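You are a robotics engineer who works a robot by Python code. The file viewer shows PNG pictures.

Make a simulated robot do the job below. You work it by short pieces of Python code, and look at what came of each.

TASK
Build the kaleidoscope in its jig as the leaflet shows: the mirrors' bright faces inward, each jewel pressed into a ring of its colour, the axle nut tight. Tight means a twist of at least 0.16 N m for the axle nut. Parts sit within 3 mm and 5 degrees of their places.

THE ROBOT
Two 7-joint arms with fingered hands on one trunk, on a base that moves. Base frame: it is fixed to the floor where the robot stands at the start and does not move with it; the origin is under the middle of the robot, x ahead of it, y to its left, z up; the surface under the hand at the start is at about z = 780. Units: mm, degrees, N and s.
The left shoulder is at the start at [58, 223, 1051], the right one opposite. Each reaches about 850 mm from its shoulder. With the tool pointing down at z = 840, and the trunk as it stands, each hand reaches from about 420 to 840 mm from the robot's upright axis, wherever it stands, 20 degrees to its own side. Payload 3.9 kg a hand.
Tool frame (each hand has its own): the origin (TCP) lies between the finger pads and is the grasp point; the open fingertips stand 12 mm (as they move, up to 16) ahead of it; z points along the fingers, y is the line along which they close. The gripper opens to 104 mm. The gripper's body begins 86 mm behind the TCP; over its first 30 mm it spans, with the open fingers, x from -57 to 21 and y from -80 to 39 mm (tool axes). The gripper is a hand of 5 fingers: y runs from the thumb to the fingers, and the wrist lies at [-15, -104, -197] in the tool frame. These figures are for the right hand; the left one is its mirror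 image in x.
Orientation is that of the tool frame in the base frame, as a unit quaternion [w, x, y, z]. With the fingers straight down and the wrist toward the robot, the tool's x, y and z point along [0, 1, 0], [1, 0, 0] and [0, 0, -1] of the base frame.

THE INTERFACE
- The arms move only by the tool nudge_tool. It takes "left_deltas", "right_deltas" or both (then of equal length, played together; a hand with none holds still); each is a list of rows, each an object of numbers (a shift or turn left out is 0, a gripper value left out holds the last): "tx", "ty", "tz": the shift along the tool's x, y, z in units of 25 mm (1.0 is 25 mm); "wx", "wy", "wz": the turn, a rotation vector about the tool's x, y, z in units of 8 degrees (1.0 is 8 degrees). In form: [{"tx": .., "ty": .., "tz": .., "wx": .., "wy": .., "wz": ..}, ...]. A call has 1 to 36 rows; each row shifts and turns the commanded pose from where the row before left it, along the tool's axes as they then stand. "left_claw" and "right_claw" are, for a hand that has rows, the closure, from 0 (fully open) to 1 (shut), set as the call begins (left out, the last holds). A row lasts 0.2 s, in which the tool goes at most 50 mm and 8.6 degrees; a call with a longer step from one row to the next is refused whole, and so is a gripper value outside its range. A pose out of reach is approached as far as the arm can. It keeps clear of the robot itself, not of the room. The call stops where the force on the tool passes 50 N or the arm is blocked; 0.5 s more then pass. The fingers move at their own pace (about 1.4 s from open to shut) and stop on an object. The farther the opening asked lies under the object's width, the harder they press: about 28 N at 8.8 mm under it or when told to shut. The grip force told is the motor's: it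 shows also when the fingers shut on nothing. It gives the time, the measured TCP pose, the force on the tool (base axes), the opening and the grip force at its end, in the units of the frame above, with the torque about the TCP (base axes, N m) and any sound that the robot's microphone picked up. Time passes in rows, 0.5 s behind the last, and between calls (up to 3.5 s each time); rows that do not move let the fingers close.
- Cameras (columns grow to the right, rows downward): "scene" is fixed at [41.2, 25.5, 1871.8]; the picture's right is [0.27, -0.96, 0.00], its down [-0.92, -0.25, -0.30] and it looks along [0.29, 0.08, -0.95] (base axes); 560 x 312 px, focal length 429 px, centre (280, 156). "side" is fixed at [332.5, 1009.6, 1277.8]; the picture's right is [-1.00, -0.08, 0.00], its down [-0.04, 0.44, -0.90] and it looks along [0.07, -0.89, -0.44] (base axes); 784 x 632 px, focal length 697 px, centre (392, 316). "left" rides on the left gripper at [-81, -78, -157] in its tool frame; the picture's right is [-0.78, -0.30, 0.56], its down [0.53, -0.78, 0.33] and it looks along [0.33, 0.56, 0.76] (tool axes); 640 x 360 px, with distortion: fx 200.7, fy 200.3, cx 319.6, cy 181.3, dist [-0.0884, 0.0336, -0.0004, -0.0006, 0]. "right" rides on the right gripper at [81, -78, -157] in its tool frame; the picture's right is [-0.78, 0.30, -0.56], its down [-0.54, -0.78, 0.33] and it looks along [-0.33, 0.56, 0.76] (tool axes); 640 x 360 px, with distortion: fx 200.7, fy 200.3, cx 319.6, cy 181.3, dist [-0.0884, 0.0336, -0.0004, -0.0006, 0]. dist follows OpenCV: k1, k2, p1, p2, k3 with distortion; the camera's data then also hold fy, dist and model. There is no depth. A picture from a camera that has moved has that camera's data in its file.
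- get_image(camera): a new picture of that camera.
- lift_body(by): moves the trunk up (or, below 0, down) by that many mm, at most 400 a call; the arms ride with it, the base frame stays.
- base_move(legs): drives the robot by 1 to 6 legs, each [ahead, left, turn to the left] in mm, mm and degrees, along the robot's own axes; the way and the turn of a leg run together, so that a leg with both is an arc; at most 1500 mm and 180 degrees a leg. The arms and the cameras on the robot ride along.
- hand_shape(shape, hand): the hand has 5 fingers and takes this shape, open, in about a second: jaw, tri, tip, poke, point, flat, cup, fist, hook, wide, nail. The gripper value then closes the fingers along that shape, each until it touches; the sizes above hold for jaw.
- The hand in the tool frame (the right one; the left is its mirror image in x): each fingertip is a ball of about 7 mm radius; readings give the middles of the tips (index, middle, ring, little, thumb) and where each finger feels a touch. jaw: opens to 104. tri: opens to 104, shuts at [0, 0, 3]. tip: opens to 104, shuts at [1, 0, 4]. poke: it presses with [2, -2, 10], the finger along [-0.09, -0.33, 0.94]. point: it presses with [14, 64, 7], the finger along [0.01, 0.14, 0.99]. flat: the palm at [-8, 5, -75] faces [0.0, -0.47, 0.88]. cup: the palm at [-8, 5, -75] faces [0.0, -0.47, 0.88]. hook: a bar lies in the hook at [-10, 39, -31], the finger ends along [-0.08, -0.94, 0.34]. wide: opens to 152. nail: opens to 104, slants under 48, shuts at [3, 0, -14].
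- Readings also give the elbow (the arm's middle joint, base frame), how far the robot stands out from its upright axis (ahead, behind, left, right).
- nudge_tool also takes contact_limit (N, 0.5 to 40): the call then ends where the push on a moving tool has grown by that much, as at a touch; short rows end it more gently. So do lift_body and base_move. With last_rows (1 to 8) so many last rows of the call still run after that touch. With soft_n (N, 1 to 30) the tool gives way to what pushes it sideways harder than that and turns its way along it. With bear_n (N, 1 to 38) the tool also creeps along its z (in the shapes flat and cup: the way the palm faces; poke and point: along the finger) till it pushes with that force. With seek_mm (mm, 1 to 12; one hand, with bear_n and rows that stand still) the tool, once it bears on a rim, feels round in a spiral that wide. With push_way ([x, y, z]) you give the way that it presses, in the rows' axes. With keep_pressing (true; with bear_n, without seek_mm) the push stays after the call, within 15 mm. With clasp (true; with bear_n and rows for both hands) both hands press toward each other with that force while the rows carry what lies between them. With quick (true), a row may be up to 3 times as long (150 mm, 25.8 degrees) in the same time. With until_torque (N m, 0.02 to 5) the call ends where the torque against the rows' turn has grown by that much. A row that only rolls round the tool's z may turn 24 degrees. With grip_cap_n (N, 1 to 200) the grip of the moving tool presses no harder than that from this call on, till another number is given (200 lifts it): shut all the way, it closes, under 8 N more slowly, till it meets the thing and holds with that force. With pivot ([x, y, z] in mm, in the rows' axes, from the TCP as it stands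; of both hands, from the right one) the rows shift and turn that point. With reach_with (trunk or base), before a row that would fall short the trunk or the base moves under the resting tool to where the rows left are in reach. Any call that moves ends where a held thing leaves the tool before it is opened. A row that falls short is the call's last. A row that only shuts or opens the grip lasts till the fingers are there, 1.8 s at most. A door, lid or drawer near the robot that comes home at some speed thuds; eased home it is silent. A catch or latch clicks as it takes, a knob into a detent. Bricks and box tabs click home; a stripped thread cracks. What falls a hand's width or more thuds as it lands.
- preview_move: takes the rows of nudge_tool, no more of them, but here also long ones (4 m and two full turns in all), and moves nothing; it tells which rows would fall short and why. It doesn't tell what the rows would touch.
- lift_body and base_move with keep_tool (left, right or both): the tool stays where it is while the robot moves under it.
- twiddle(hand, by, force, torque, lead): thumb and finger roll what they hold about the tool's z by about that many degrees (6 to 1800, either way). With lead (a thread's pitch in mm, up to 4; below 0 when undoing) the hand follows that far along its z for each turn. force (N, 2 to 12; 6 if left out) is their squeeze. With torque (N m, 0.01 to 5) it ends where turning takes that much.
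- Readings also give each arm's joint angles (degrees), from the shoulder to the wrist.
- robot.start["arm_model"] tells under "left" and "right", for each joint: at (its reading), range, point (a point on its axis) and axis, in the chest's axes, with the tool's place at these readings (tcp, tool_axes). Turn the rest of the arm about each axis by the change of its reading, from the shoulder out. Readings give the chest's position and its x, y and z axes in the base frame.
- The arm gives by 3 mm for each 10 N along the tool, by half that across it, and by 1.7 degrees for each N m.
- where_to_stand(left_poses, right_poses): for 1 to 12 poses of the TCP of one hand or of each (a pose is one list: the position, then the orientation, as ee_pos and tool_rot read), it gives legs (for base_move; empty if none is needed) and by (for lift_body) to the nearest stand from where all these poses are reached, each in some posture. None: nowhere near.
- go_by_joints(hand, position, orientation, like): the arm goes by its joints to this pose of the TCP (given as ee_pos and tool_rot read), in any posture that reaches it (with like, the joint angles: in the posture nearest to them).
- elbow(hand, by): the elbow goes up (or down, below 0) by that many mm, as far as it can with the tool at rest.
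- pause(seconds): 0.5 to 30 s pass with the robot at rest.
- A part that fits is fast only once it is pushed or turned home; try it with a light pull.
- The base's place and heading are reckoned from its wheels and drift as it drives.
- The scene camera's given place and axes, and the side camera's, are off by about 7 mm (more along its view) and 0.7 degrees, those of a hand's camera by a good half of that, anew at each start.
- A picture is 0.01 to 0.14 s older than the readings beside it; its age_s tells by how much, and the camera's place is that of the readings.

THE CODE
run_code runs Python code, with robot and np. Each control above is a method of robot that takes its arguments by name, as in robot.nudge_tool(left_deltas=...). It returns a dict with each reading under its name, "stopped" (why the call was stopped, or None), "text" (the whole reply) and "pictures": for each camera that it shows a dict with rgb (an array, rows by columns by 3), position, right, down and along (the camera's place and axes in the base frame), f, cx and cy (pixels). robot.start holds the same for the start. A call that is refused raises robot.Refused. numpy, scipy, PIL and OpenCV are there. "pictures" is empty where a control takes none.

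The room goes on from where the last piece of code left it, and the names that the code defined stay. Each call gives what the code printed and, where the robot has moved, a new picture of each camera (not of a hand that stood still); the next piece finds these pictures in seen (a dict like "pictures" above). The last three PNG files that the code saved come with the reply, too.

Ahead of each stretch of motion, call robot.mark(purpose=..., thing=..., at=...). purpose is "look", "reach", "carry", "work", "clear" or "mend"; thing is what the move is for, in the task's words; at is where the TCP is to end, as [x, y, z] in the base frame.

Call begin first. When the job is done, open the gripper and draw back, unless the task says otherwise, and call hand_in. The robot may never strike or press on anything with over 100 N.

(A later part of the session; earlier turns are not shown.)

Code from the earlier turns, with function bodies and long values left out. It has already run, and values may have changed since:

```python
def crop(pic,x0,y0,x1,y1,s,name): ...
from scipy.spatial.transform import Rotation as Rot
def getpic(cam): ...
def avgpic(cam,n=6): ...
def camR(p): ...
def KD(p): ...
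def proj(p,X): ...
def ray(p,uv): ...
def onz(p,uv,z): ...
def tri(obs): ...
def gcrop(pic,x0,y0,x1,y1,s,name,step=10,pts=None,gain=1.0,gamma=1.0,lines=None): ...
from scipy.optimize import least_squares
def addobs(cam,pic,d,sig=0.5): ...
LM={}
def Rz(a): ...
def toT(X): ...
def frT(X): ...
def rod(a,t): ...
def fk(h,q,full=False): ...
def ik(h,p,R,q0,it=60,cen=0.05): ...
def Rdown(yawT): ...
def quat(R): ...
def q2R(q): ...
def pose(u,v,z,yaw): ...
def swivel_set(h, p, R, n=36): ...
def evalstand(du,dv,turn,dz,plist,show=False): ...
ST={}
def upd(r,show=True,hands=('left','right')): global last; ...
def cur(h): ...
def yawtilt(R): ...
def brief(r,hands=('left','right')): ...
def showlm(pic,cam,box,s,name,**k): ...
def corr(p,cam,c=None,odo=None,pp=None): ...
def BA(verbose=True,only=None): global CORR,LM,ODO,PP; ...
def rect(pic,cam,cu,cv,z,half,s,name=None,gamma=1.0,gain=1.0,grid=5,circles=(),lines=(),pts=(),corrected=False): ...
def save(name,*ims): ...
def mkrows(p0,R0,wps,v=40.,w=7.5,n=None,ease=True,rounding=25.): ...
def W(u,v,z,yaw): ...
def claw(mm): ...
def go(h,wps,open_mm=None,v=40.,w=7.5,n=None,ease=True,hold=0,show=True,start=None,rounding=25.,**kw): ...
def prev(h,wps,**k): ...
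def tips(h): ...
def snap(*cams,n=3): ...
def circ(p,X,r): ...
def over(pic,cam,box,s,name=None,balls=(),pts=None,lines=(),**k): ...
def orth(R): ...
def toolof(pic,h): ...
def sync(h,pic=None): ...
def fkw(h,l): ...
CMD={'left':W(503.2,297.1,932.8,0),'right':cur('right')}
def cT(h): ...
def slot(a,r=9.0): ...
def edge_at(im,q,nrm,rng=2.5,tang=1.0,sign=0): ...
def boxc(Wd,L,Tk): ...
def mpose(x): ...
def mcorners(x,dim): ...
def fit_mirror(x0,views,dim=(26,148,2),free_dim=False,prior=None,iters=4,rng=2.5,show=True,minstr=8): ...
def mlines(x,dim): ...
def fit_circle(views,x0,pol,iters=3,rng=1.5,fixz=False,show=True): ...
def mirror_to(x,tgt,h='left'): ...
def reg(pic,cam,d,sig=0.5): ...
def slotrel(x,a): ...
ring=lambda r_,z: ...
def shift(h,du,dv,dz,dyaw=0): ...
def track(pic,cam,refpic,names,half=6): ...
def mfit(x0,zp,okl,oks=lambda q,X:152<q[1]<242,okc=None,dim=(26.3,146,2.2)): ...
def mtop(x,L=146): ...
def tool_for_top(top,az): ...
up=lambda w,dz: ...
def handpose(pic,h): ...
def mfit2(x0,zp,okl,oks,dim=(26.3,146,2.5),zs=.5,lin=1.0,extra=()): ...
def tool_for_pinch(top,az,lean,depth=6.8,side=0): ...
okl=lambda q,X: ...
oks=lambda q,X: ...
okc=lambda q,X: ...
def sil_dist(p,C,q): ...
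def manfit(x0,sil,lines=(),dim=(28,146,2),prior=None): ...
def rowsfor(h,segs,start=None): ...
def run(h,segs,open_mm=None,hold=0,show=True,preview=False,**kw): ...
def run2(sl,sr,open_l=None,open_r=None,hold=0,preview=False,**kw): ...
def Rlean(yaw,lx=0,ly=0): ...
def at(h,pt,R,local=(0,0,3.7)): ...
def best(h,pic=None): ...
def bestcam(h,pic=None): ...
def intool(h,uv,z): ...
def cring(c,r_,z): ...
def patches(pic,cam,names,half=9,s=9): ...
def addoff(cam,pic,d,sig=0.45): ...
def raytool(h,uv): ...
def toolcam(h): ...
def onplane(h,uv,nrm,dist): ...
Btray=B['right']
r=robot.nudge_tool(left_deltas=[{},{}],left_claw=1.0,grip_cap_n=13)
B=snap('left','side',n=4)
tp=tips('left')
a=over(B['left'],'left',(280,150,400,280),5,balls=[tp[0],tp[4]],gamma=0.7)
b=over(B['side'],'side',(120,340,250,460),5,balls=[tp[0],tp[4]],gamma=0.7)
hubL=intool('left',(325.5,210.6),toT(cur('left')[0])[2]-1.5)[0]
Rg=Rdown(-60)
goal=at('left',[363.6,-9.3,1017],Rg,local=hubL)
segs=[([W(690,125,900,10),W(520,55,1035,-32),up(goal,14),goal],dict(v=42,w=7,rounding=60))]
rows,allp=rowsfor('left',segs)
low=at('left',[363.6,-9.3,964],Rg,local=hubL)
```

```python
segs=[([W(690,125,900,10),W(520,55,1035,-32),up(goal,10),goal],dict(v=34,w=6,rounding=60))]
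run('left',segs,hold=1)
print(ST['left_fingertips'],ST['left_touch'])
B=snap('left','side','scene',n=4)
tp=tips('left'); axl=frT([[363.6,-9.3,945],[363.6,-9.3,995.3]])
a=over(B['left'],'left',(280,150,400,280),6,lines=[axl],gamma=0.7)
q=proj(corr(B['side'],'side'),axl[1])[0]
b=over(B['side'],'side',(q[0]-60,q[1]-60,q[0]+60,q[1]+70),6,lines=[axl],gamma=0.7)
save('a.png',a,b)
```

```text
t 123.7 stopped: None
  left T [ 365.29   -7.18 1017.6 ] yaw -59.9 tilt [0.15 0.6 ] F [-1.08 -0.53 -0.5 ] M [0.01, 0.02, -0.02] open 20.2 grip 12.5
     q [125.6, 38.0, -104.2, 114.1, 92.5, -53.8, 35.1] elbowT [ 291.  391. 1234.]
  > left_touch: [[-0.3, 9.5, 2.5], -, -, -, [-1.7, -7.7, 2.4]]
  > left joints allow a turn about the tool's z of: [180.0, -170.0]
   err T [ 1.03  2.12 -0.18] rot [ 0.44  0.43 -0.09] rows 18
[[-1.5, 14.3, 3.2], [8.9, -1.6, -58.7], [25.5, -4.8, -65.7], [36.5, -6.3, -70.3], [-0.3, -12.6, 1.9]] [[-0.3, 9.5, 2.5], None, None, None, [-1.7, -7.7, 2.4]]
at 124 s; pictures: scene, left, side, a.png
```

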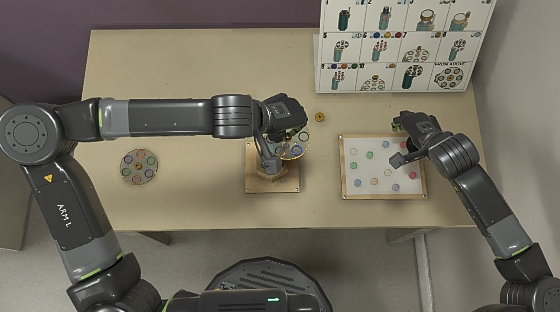

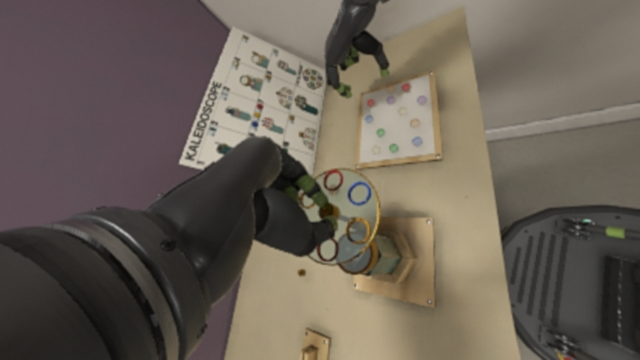

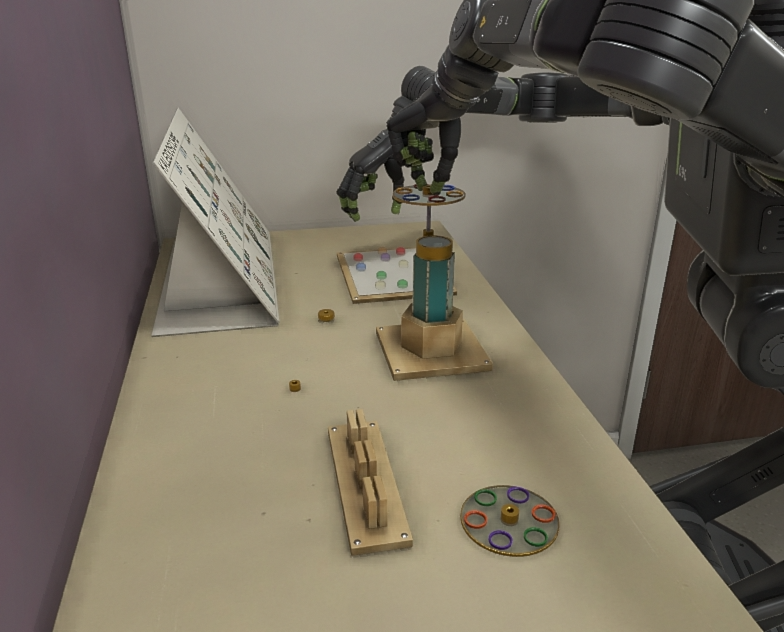

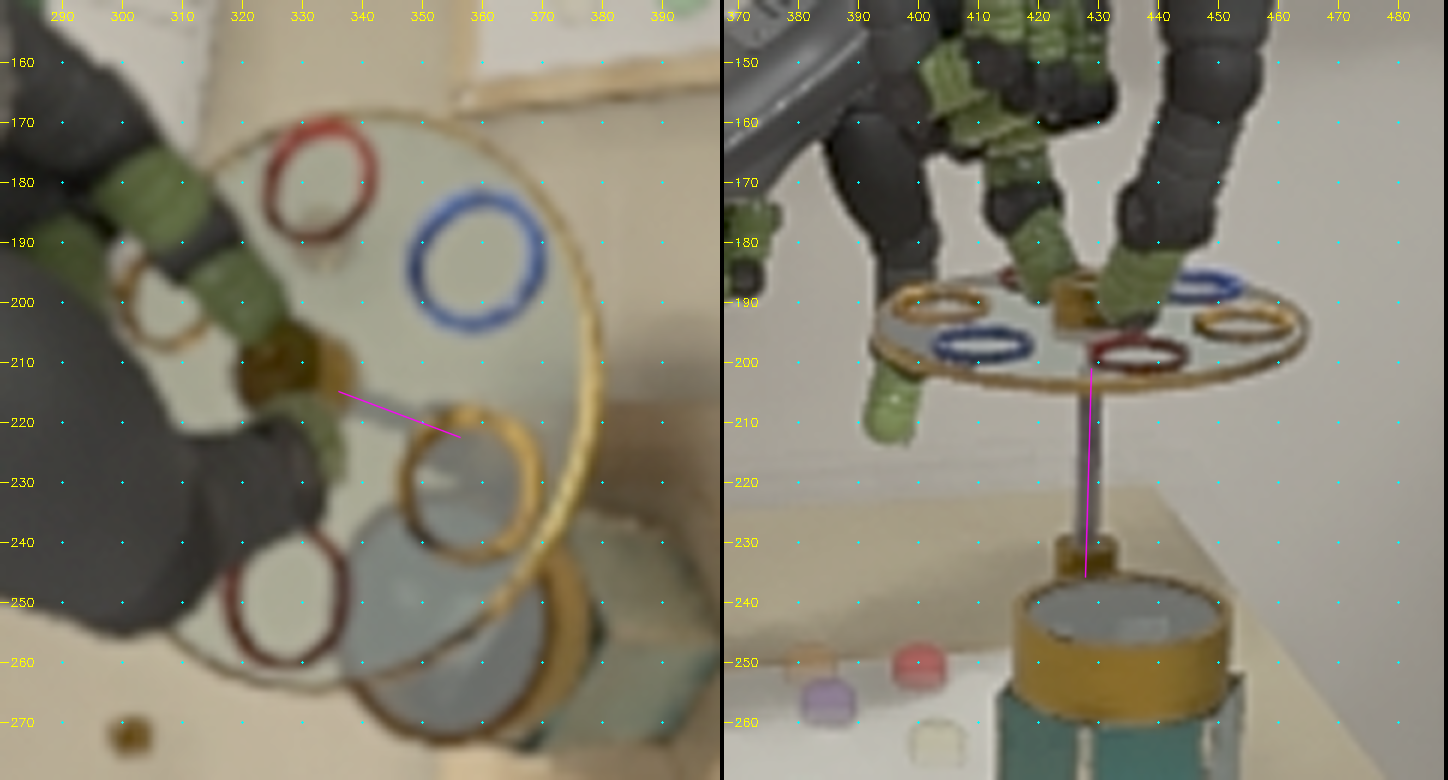

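```python
from scipy.ndimage import map_coordinates
RR=35.15
def dpts(x,k,ang,r=10.2,dz=0):
    # x=(u,v,z of ring mid-height at the centre,az,tu,tv)
    a=np.radians(x[3]+60*k); c=np.array([RR*np.cos(a),RR*np.sin(a),dz]) if k>=0 else np.array([0,0,dz])
    P=c+np.c_[r*np.cos(ang),r*np.sin(ang),0*ang]
    Rt=Rot.from_rotvec(np.radians([x[4],x[5],0])).as_matrix()
    return frT(P@Rt.T+x[:3])
COL={'R':(1,-.6,-.4),'Y':(.6,.25,-.85),'B':(-.6,-.3,.9),'O':(.85,-.15,-.7),'P':(.1,-.8,.7),'G':(-.75,.8,-.05)}
def chroma(pic,c):
    im=pic['f32'].astype(float); s=im.sum(2,keepdims=True)+60
    return (im/s)@np.array(COL[c])
def ridge(im,q,n,rng):
    t=np.arange(-rng,rng+.01,.25); tg=np.array([-n[1],n[0]])
    v=np.mean([map_coordinates(im,[q[1]+t*n[1]+s*tg[1],q[0]+t*n[0]+s*tg[0]],order=1) for s in(-.6,0,.6)],0)
    i=np.argmax(v)
    if i<2 or i>len(t)-3: return None,0
    base=max(v[:i].min(),v[i:].min()); h=v[i]-base
    w=np.clip(v-base-.4*h,0,None)
    return (w@t)/max(w.sum(),1e-9),h
def disc_fit(views,x0,cols,iters=4,rng=2.5,prior=None,show=True,hmin=0.03,r=10.2):
    """views: (pic,corrected cam,[ring numbers])"""
    x=np.array(x0,float); ang=np.radians(np.arange(0,360,15.))
    for it in range(iters):
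        E=[]
        for pic,p,ks in views:
            for k in ks:
                im=chroma(pic,cols[k%3]); q=proj(p,dpts(x,k,ang,r)); d=proj(p,dpts(x,k,ang+.01,r))-q; d/=np.linalg.norm(d,axis=1)[:,None]; n=np.c_[d[:,1],-d[:,0]]; e=[]
                for i in range(len(ang)):
                    if not(3<q[i,0]<im.shape[1]-4 and 3<q[i,1]<im.shape[0]-4): continue
                    o,h=ridge(im,q[i],n[i],rng)
                    if o is not None and h>hmin: e.append((ang[i],*(q[i]+o*n[i]),*n[i]))
                if len(e)>3: E.append((p,k,np.array(e)))
        def res(y):
            o=[np.sum((proj(p,dpts(y,k,e[:,0],r))-e[:,1:3])*e[:,3:5],1)/.3 for p,k,e in E]
            if prior is not None: o.append((y-np.array(x0))/np.array(prior))
            return np.concatenate(o)
        s=least_squares(res,x,loss='soft_l1'); x=s.x
    if show: print('disc',x,[(k,len(e)) for p,k,e in E],'rms',np.sqrt(np.mean(s.fun**2))*.3)
    return x
def dlines(x,r=10.2): 
    a=np.radians(np.arange(0,361,10.)); return [dpts(x,k,a,r) for k in range(6)]
C1='RYB'
ps=corr(B['side'],'side'); pl=bestcam('left')
x0=[364.5,-7.5,1007.5,90,0,0]
xa=disc_fit([(B['side'],ps,[0,1,2,4,5]),(B['left'],pl,[0,1,2,3])],x0,C1)
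xl=disc_fit([(B['left'],pl,[0,1,2,3])],xa,C1)
xs=disc_fit([(B['side'],ps,[0,1,4,5])],xa,C1,prior=[5,.3,5,5,5,5])
a=gcrop(B['left'],280,150,400,280,6,None,lines=[proj(pl,l) for l in dlines(xa)+[axl]],gamma=0.7)
b=gcrop(B['side'],385,170,475,240,9,None,lines=[proj(ps,l) for l in dlines(xa)+[axl]],gamma=0.7)
save('a.png',a,b)
print(toT(best('left')[0]+best('left')[1]@hubL))
```

```text
disc [ 363.86   -8.66 1007.7    93.43    1.84   -0.06] [(0, 15), (1, 15), (2, 11), (4, 15), (5, 16), (0, 18), (1, 23), (2, 24), (3, 24)] rms 0.35903861834033496
disc [ 364.48   -8.91 1006.63   93.17    1.19   -0.34] [(0, 18), (1, 23), (2, 24), (3, 24)] rms 0.21875264198362662
disc [ 362.81   -8.68 1007.79   92.92    1.86    0.18] [(0, 15), (1, 15), (4, 14), (5, 16)] rms 0.3636229443350993
[ 363.25   -8.78 1016.68]
at 124 s; pictures: a.png
```

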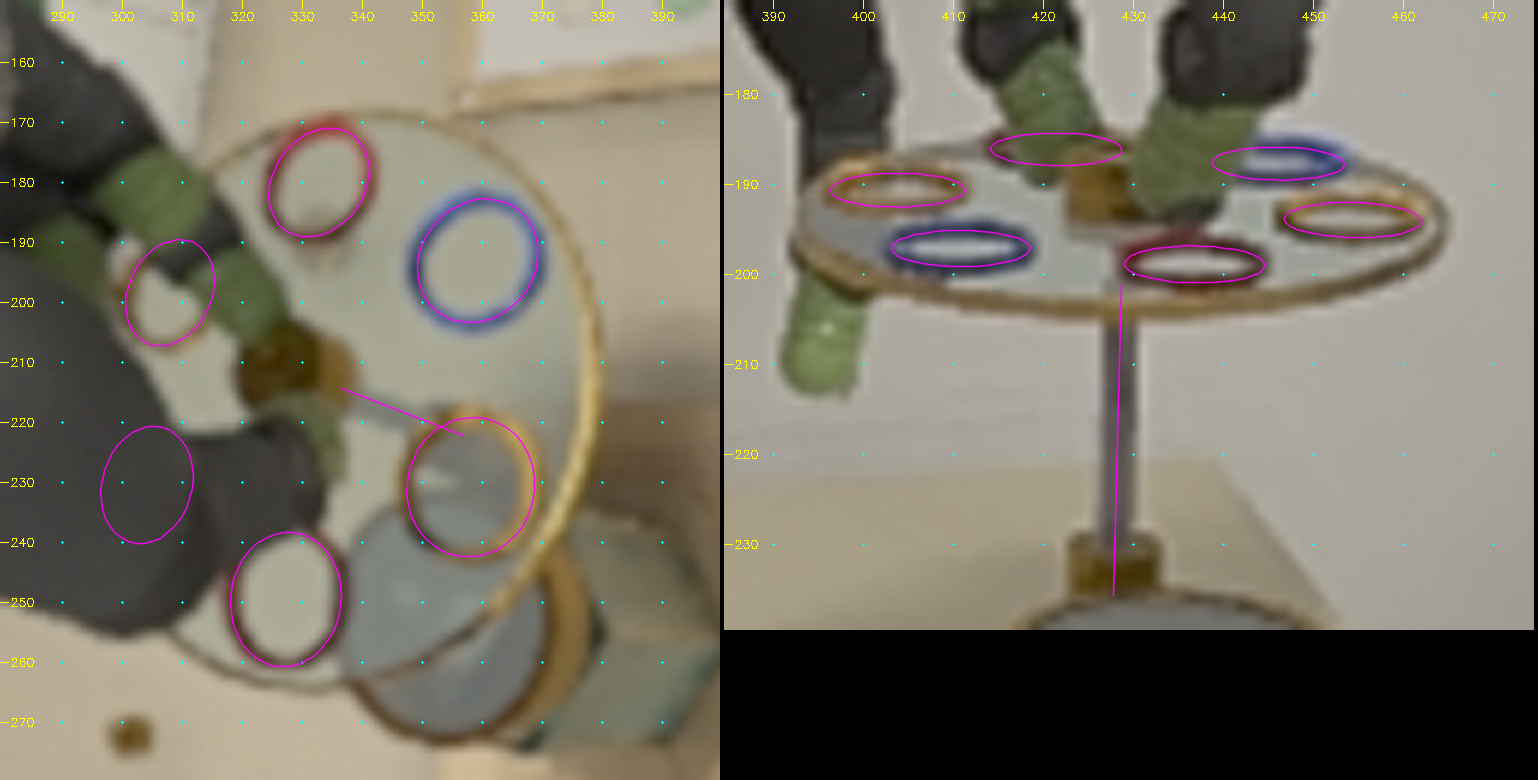

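```python
robot.mark(purpose='carry',thing='disc 1',at=list(frT([363.6,-9.3,966])))
p,R=CMD['left']
R1=Rz(-2.5)@Rot.from_rotvec(np.radians(-1.0)*frT([1,0,0])).as_matrix()@R
p1=p+frT([0.7,-0.1,-7])
r=run('left',[([(p1,R1)],dict(n=2,ease=False)),([(p1+[0,0,-6],R1)],dict(n=5,ease=False)),([(p1+[0,0,-18],R1)],dict(n=4,ease=False))],contact_limit=2)
B=snap('left','side',n=3)
ps=corr(B['side'],'side'); pl=bestcam('left')
zz=toT(cur('left')[0])[2]-9.9
xa=disc_fit([(B['side'],ps,[0,1,2,4,5]),(B['left'],pl,[0,1,2,3])],[363.6,-9,zz,91,1,0],C1,r=10.6)
a=gcrop(B['left'],280,150,400,280,6,None,lines=[proj(pl,l) for l in [axl]],gamma=0.7)
b=gcrop(B['side'],385,170,475,260,8,None,lines=[proj(ps,l) for l in [axl]],gamma=0.7)
save('a.png',a,b)
```

```text
t 126.2 stopped: None
  left T [365.6   -8.31 992.6 ] yaw -62.0 tilt [ 0.05 -0.46] F [-0.25  0.59  0.3 ] M [-0.01, -0.01, -0.03] open 20.1 grip 13.3
     q [122.1, 39.0, -105.9, 115.2, 89.1, -49.8, 34.0] elbowT [ 297.  393. 1222.]
  > left_touch: [[-0.4, 9.1, 2.3], -, -, -, [-1.2, -7.1, 1.9]]
  > left joints allow a turn about the tool's z of: [180.0, -180.0]
   err T [ 0.65  1.1  -0.18] rot [ 0.44  0.34 -0.48] rows 11
disc [363.77  -9.37 982.58  91.59   1.17  -0.1 ] [(0, 14), (1, 15), (2, 6), (4, 15), (5, 13), (0, 18), (1, 24), (2, 24), (3, 23)] rms 0.4009062004730122
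at 126 s; pictures: scene, left, side, a.png
```

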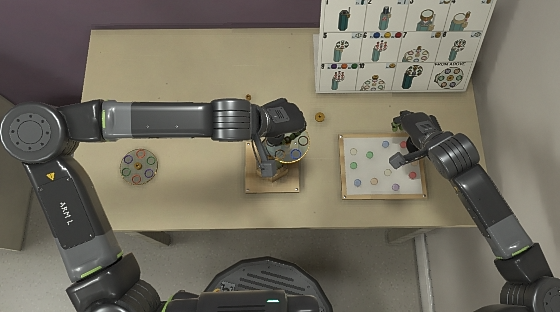

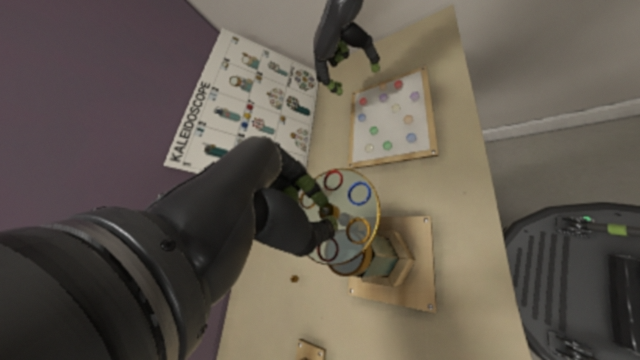

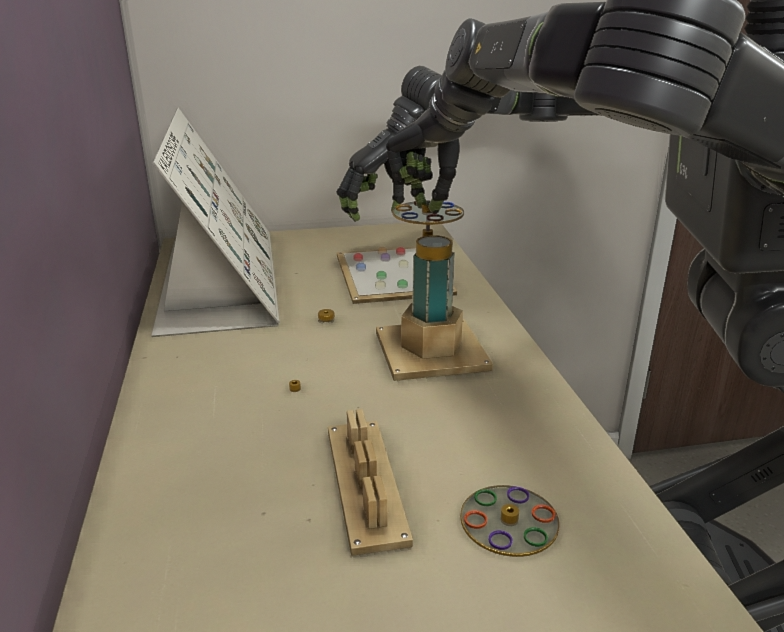

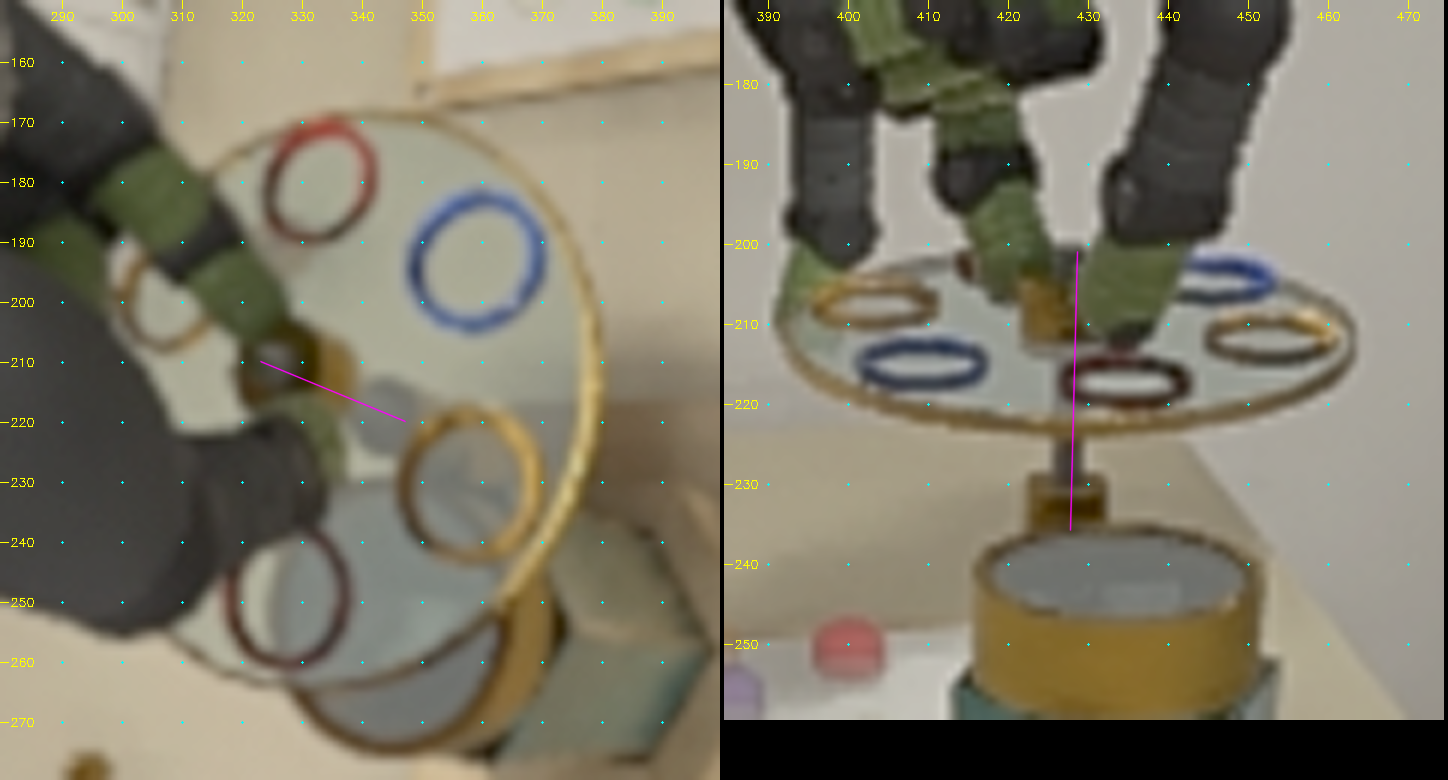

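```python
r=run('left',[([shift('left',0,0,-21)],dict(n=5,ease=False)),([shift('left',0,0,-30)],dict(n=7,ease=False))],contact_limit=2)
B=snap('left','side',n=3)
ps=corr(B['side'],'side'); pl=bestcam('left')
zz=toT(cur('left')[0])[2]-9.9
xa=disc_fit([(B['side'],ps,[0,1,2,4,5]),(B['left'],pl,[0,1,2,3])],[363.6,-9,zz,91,1,0],C1,r=10.6)
a=gcrop(B['left'],280,150,400,280,6,None,lines=[proj(pl,l) for l in [axl]],gamma=0.7)
b=gcrop(B['side'],385,180,475,270,8,None,lines=[proj(ps,l) for l in [axl]],gamma=0.7)
save('a.png',a,b)
```

```text
t 128.8 stopped: stopped in row 10 (left hand): the force on the tool changed by as much as was asked; the commanded pose now lies on the row's line, as far along as the tool got
  left T [365.39  -7.21 967.7 ] yaw -62.0 tilt [ 0.05 -0.46] F [1.17 0.09 0.8 ] M [0.0, -0.01, -0.05] open 20.1 grip 12.6
     q [119.5, 39.0, -107.2, 116.5, 84.4, -48.1, 36.5] elbowT [ 303.  392. 1210.]
  > left_touch: [[-1.0, 9.0, 2.1], -, -, -, [0.2, -6.7, 1.3]]
  > left joints allow a turn about the tool's z of: [190.0, -170.0]
  > stopped in row 10 (left hand): the force on the tool changed by as much as was asked; the commanded pose now lies on the row's line, as far along as the tool got
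   err T [0.43 2.2  4.92] rot [ 0.44  0.34 -0.48] rows 12
disc [363.84  -8.81 958.58  91.43   0.67  -0.2 ] [(0, 19), (1, 13), (2, 8), (4, 19), (5, 12), (0, 11), (1, 22), (2, 24), (3, 20)] rms 0.4335925314553185
at 129 s; pictures: scene, left, side, a.png
```

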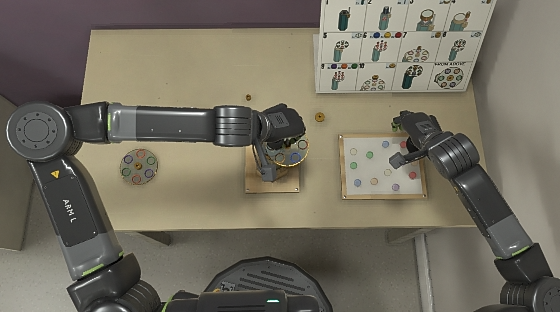

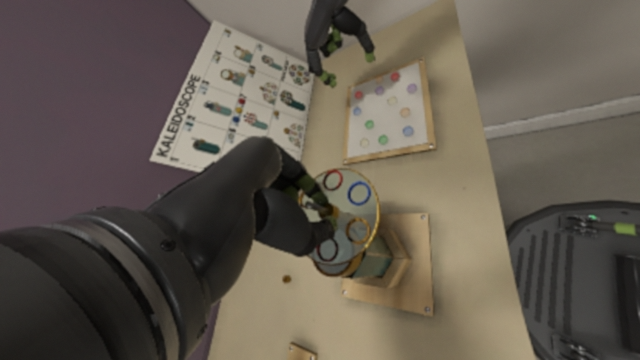

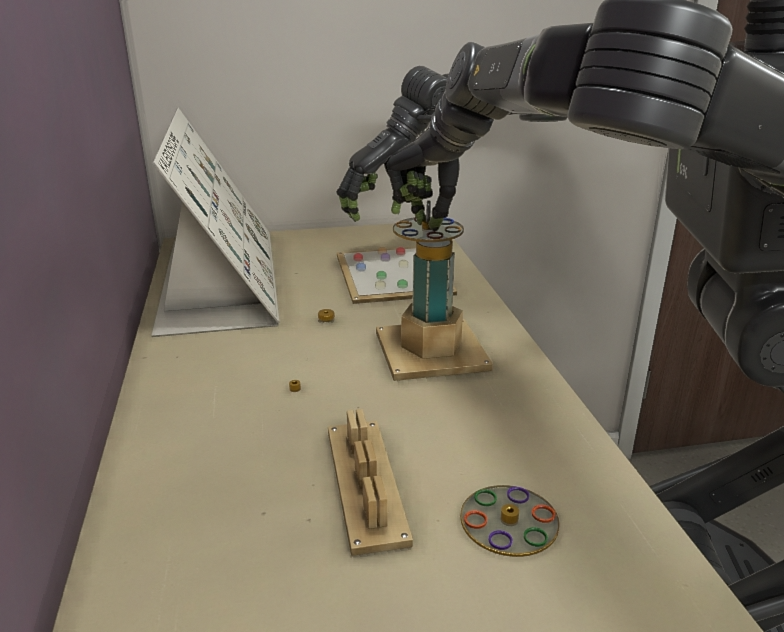

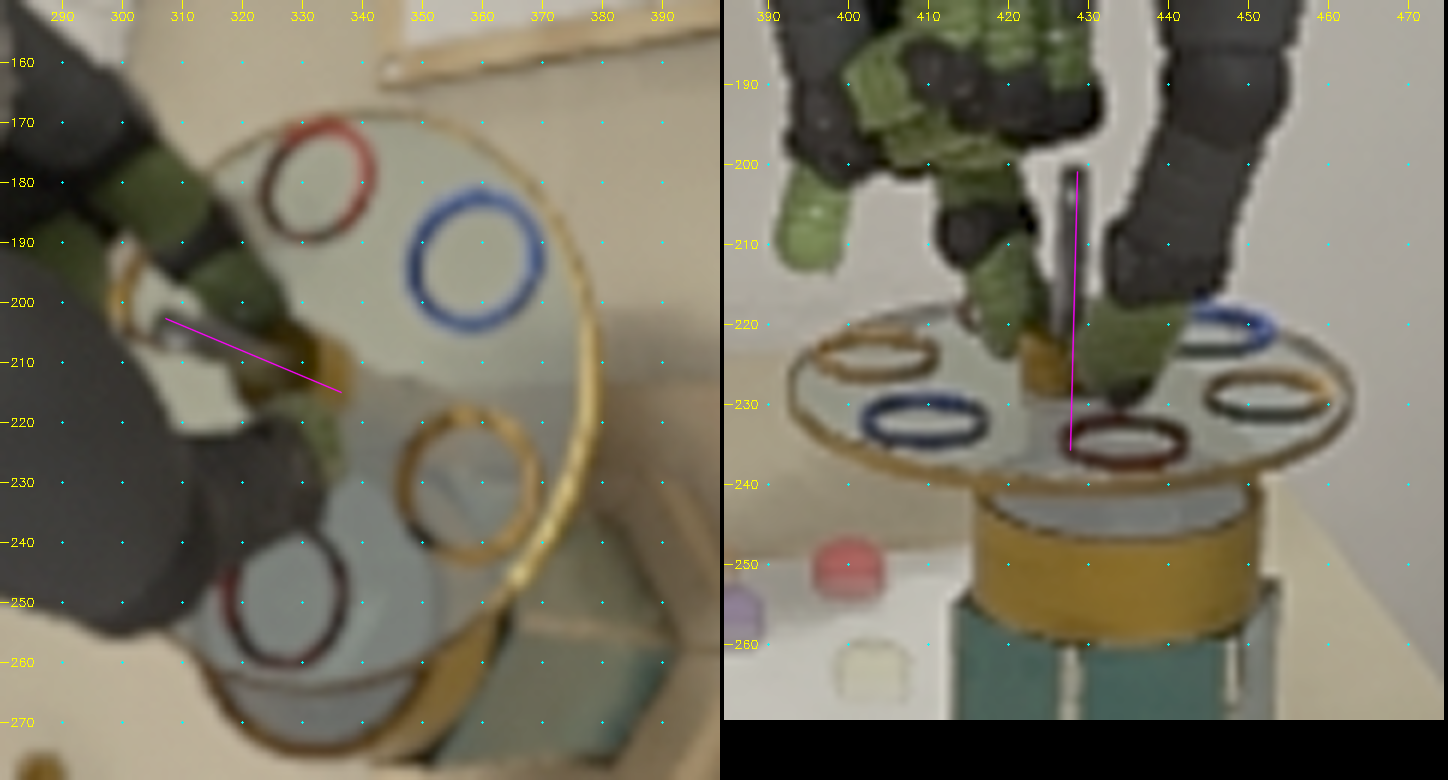

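```python
B=snap('left','side','scene','right',n=6)
a=rect(Btray,'right',362,-265,793,105,5,None,grid=20,gamma=1.3)
b=gcrop(B['side'],335,240,425,305,12,None,gamma=1.3)
save('a.png',a)
save('b.png',b)
c=gcrop(B['right'],150,130,350,320,6,'c.png',gamma=1.2)
```

```text
at 129 s; pictures: a.png, b.png, c.png
```

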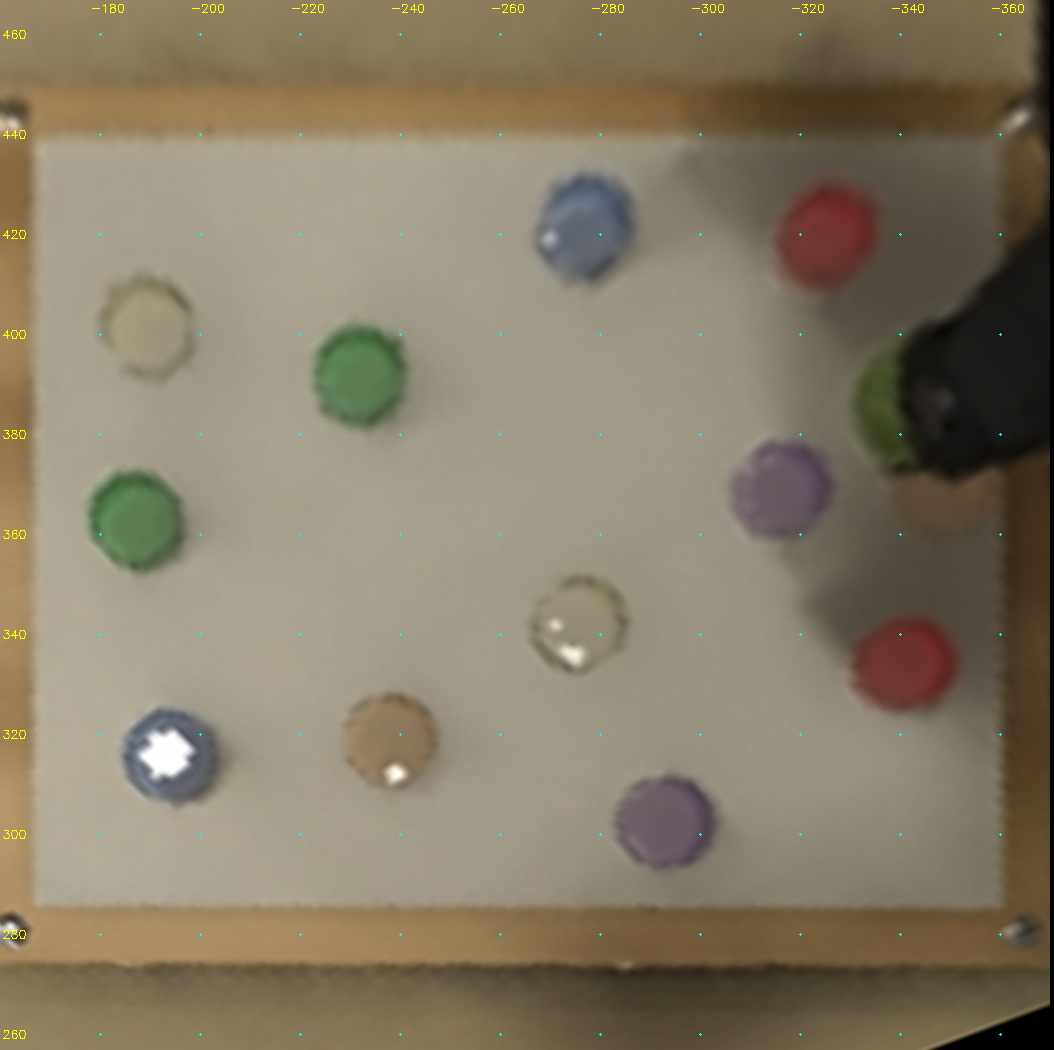

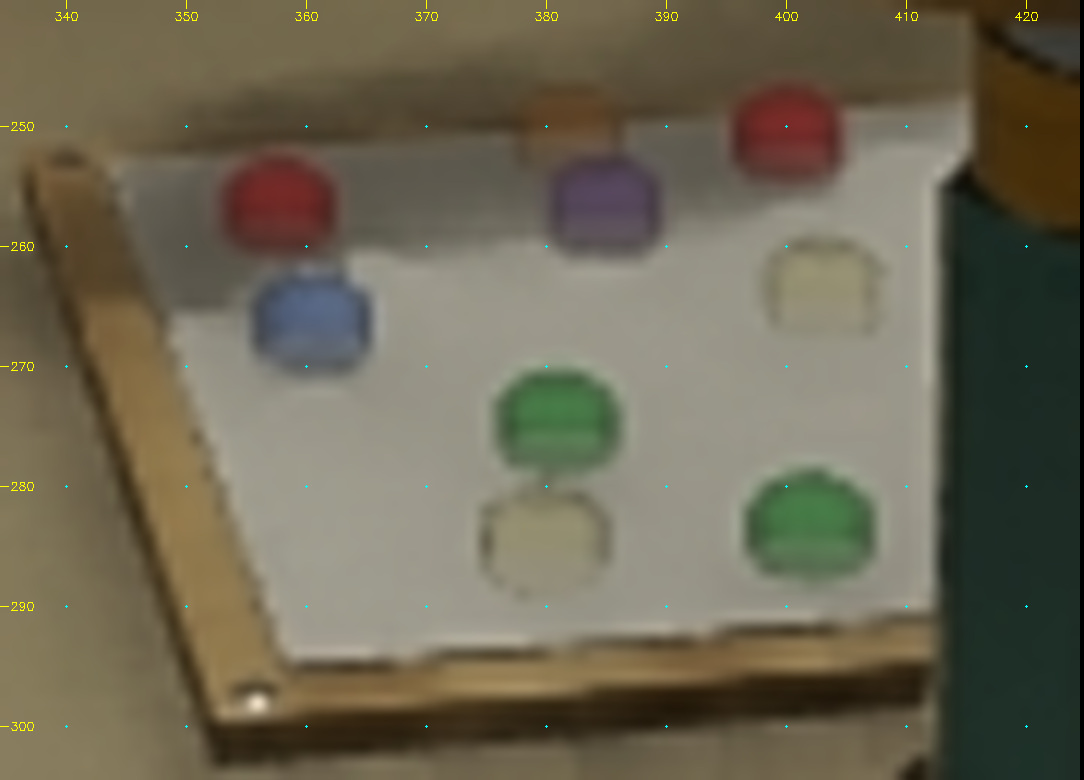

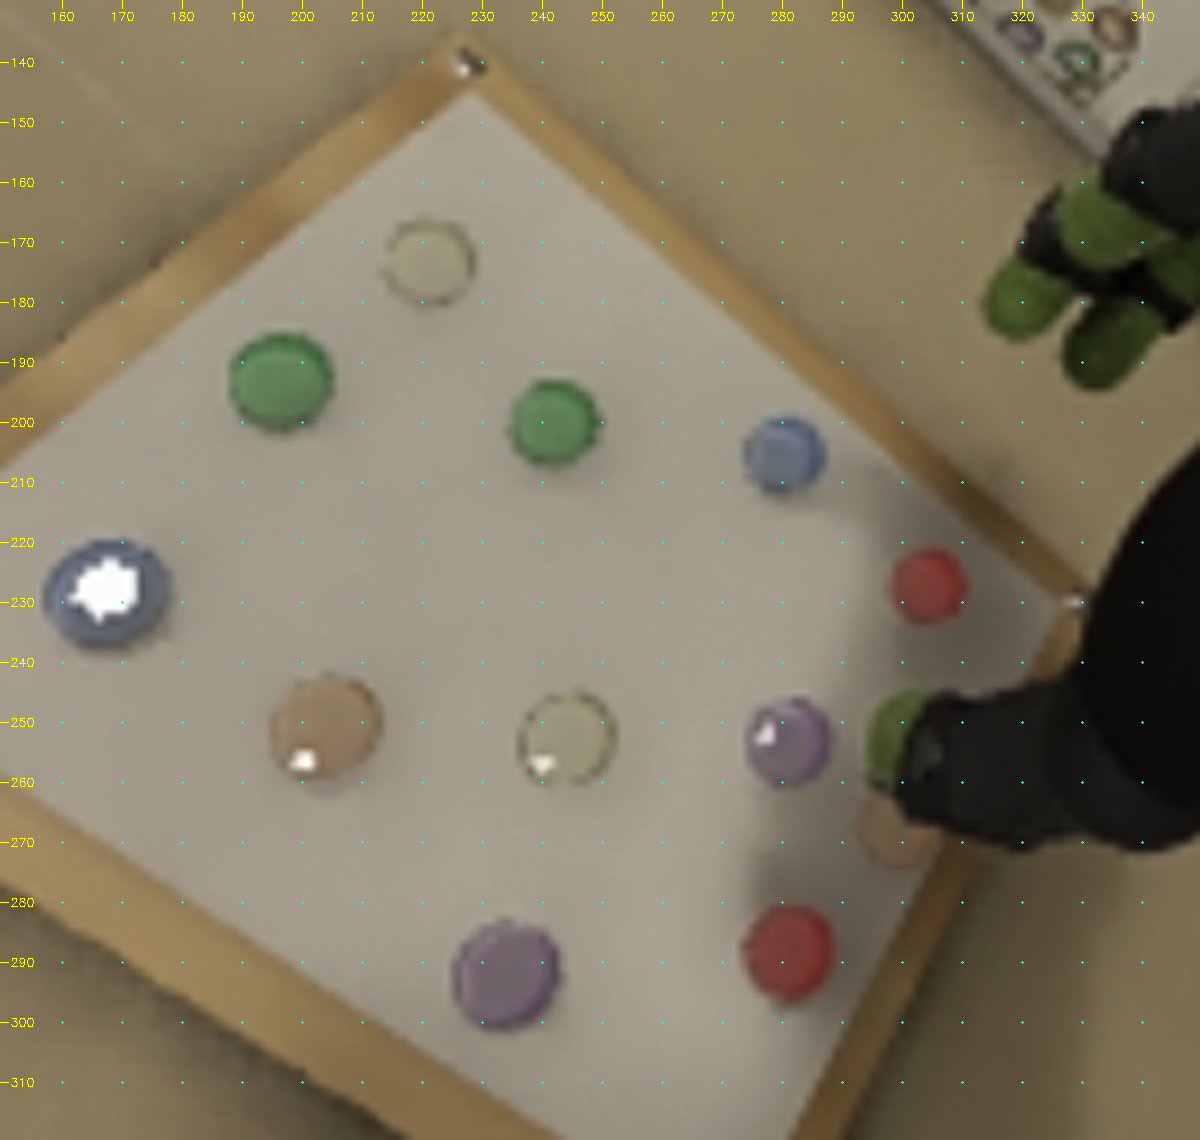

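```python
from scipy.spatial import ConvexHull
J={'Y1':(401.3,-189.3),'G1':(391.7,-231.8),'B1':(421.3,-277),'R1':(419.7,-325.3),'G2':(362.7,-187.2),'P1':(369,-316.3),'O1':(369,-348),'Y2':(342.2,-275.7),'R2':(334,-340.8),'B2':(315.8,-194),'O2':(318.7,-238),'P2':(302.4,-293)}
AN=np.radians(np.arange(0,360,6.))
def jpts(c,g,Rt=None):
    r,hw,rt,H=g
    P=np.vstack([np.c_[a*np.cos(AN),a*np.sin(AN),np.full(len(AN),h)] for a,h in((r,0),(r,hw),(rt,H))])
    if Rt is not None: P=P@Rt.T
    return frT(P+np.array(c))
def jhull(p,c,g):
    q=proj(p,jpts(c,g)); h=q[ConvexHull(q).vertices]; return np.vstack([h,h[:1]])
def jedges(pic,p,c,g,col,dirs,rng=2.5,thr=0.008):
    im=chroma(pic,col) if col else -pic['f32'].mean(2)/400
    q=proj(p,jpts(c,g)); E=[]
    for a in dirs:
        n=np.array([np.cos(a),np.sin(a)]); d=q@n; w=np.exp((d-d.max())*8); q0=w@q/w.sum(); q0=q0+n*(d.max()-q0@n)
        t=np.arange(-rng,rng+.01,.25); tg=np.array([-n[1],n[0]])
        v=np.mean([map_coordinates(im,[q0[1]+t*n[1]+s*tg[1],q0[0]+t*n[0]+s*tg[0]],order=3,prefilter=False) for s in(-.5,0,.5)],0)
        gr=-np.gradient(v,.25); i=np.argmax(gr)
        if 1<i<len(t)-2 and gr[i]>thr:
            w=np.clip(gr-.6*gr[i],0,None); E.append((*n,(q0+n*(w@t/w.sum()))@n))
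    return np.array(E).reshape(-1,3)
def jres(p,c,g,E): return (proj(p,jpts(c,g))@E[:,:2].T).max(0)-E[:,2]
DIRS=np.radians(np.arange(0,360,15.))
ps=corr(B['side'],'side'); pt=corr(Btray,'right'); pc=corr(B['scene'],'scene')
names=['G1','G2','B1','R1','R2','P2']
g=np.array([9,6,6.5,9.5]); z0=787.; X={n:np.array(J[n]) for n in names}
for it in range(4):
    E=[]
    for n in names:
        for pic,p in((Btray,pt),(B['side'],ps)):
            if pic is not Btray and n=='P2': continue
            E.append((n,p,jedges(pic,p,[*X[n],z0],g,n[0],DIRS)))
    def res(y):
        return np.concatenate([jres(p,[*y[5+2*names.index(n):7+2*names.index(n)],y[4]],y[:4],e)/.3 for n,p,e in E if len(e)]+[(y[:4]-[9,6,6.5,9.5])/3])
    s=least_squares(res,np.r_[g,z0,np.concatenate([X[n] for n in names])],loss='soft_l1'); g=s.x[:4]; z0=s.x[4]
    for i,n in enumerate(names): X[n]=s.x[5+2*i:7+2*i]
print(g,z0,X,np.sqrt(np.mean(s.fun**2))*.3,[len(e) for _,_,e in E])
a=gcrop(B['side'],345,240,415,295,12,None,lines=[jhull(ps,[*X[n],z0],g) for n in names],step=0)
b=gcrop(Btray,180,170,320,310,5,None,lines=[jhull(pt,[*X[n],z0],g) for n in names],step=0)
save('a.png',a,b)
```

```text
[8.63 3.27 4.51 6.94] 794.0097017561122 {'G1': array([ 390.78, -232.02]), 'G2': array([ 362.11, -187.64]), 'B1': array([ 420.28, -276.54]), 'R1': array([ 418.35, -324.4 ]), 'R2': array([ 333.89, -339.91]), 'P2': array([ 302.35, -292.55])} 0.25771656198650966 [24, 24, 24, 24, 24, 24, 24, 24, 24, 24, 24]
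at 129 s; pictures: a.png
```

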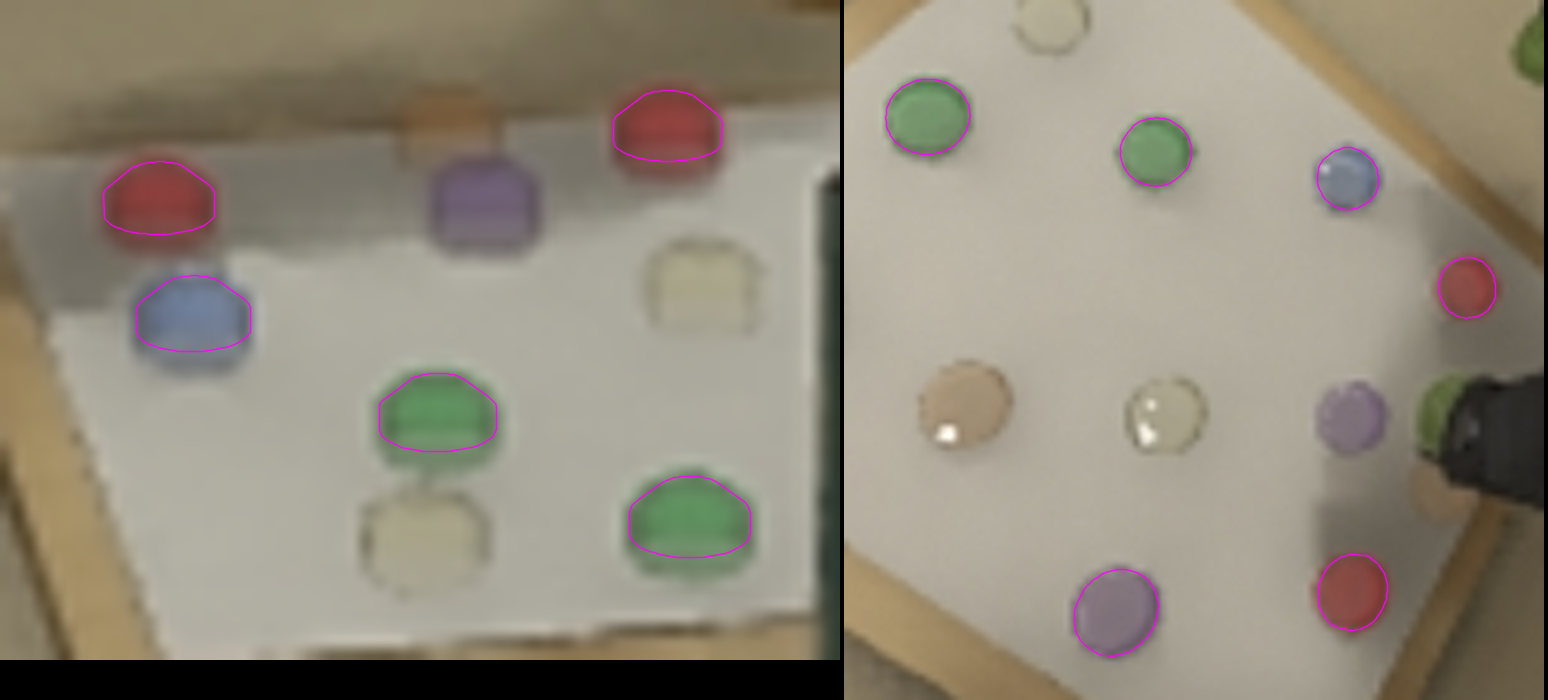

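```python
_ch=chroma
def chroma(pic,c):
    if c=='D': return -pic['f32'].min(2).astype(float)/400
    return _ch(pic,c)
names=['G1','G2','B1','R1','R2','P2','P1']
g=np.array([9,6,6.5,10.5]); z0=789.; X={n:np.array(J[n]) for n in names}
for it in range(5):
    E=[]
    for n in names:
        for pic,p in((Btray,pt),(B['side'],ps)):
            if pic is not Btray and n in('P2','R1','R2','P1'): continue
            E.append((n,p,jedges(pic,p,[*X[n],z0],g,'D',DIRS,rng=2 if it else 2.5)))
    def res(y):
        return np.concatenate([jres(p,[*y[5+2*names.index(n):7+2*names.index(n)],y[4]],y[:4],e)/.3 for n,p,e in E if len(e)]+[(y[:4]-[9,6,6.5,9.5])/3])
    s=least_squares(res,np.r_[g,z0,np.concatenate([X[n] for n in names])],loss='soft_l1'); g=s.x[:4]; z0=s.x[4]
    for i,n in enumerate(names): X[n]=s.x[5+2*i:7+2*i]
print(g,z0,X,np.sqrt(np.mean(s.fun**2))*.3,[len(e) for _,_,e in E])
a=gcrop(B['side'],345,240,415,295,12,None,lines=[jhull(ps,[*X[n],z0],g) for n in names],step=0)
b=gcrop(Btray,180,170,320,310,5,None,lines=[jhull(pt,[*X[n],z0],g) for n in names],step=0)
save('a.png',a,b)
print({k:toT(v) for k,v in LM.items() if k[0]=='t'})
```

```text
[9.11 5.74 6.73 9.06] 791.1594013131046 {'G1': array([ 390.96, -231.98]), 'G2': array([ 362.17, -187.76]), 'B1': array([ 420.42, -276.82]), 'R1': array([ 418.85, -325.  ]), 'R2': array([ 333.67, -340.32]), 'P2': array([ 302.39, -292.65]), 'P1': array([ 368.35, -315.65])} 0.20676103186282585 [24, 24, 24, 24, 24, 24, 24, 24, 24, 23]
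{'t1': array([486.67, 291.24, 972.92]), 'tFL': array([ 446.23, -160.8 ,  787.93]), 'tFR': array([ 446.48, -366.85,  787.98]), 'tNL': array([ 280.32, -161.26,  787.99]), 'tNR': array([ 280.41, -367.01,  787.98])}
at 129 s; pictures: a.png
```

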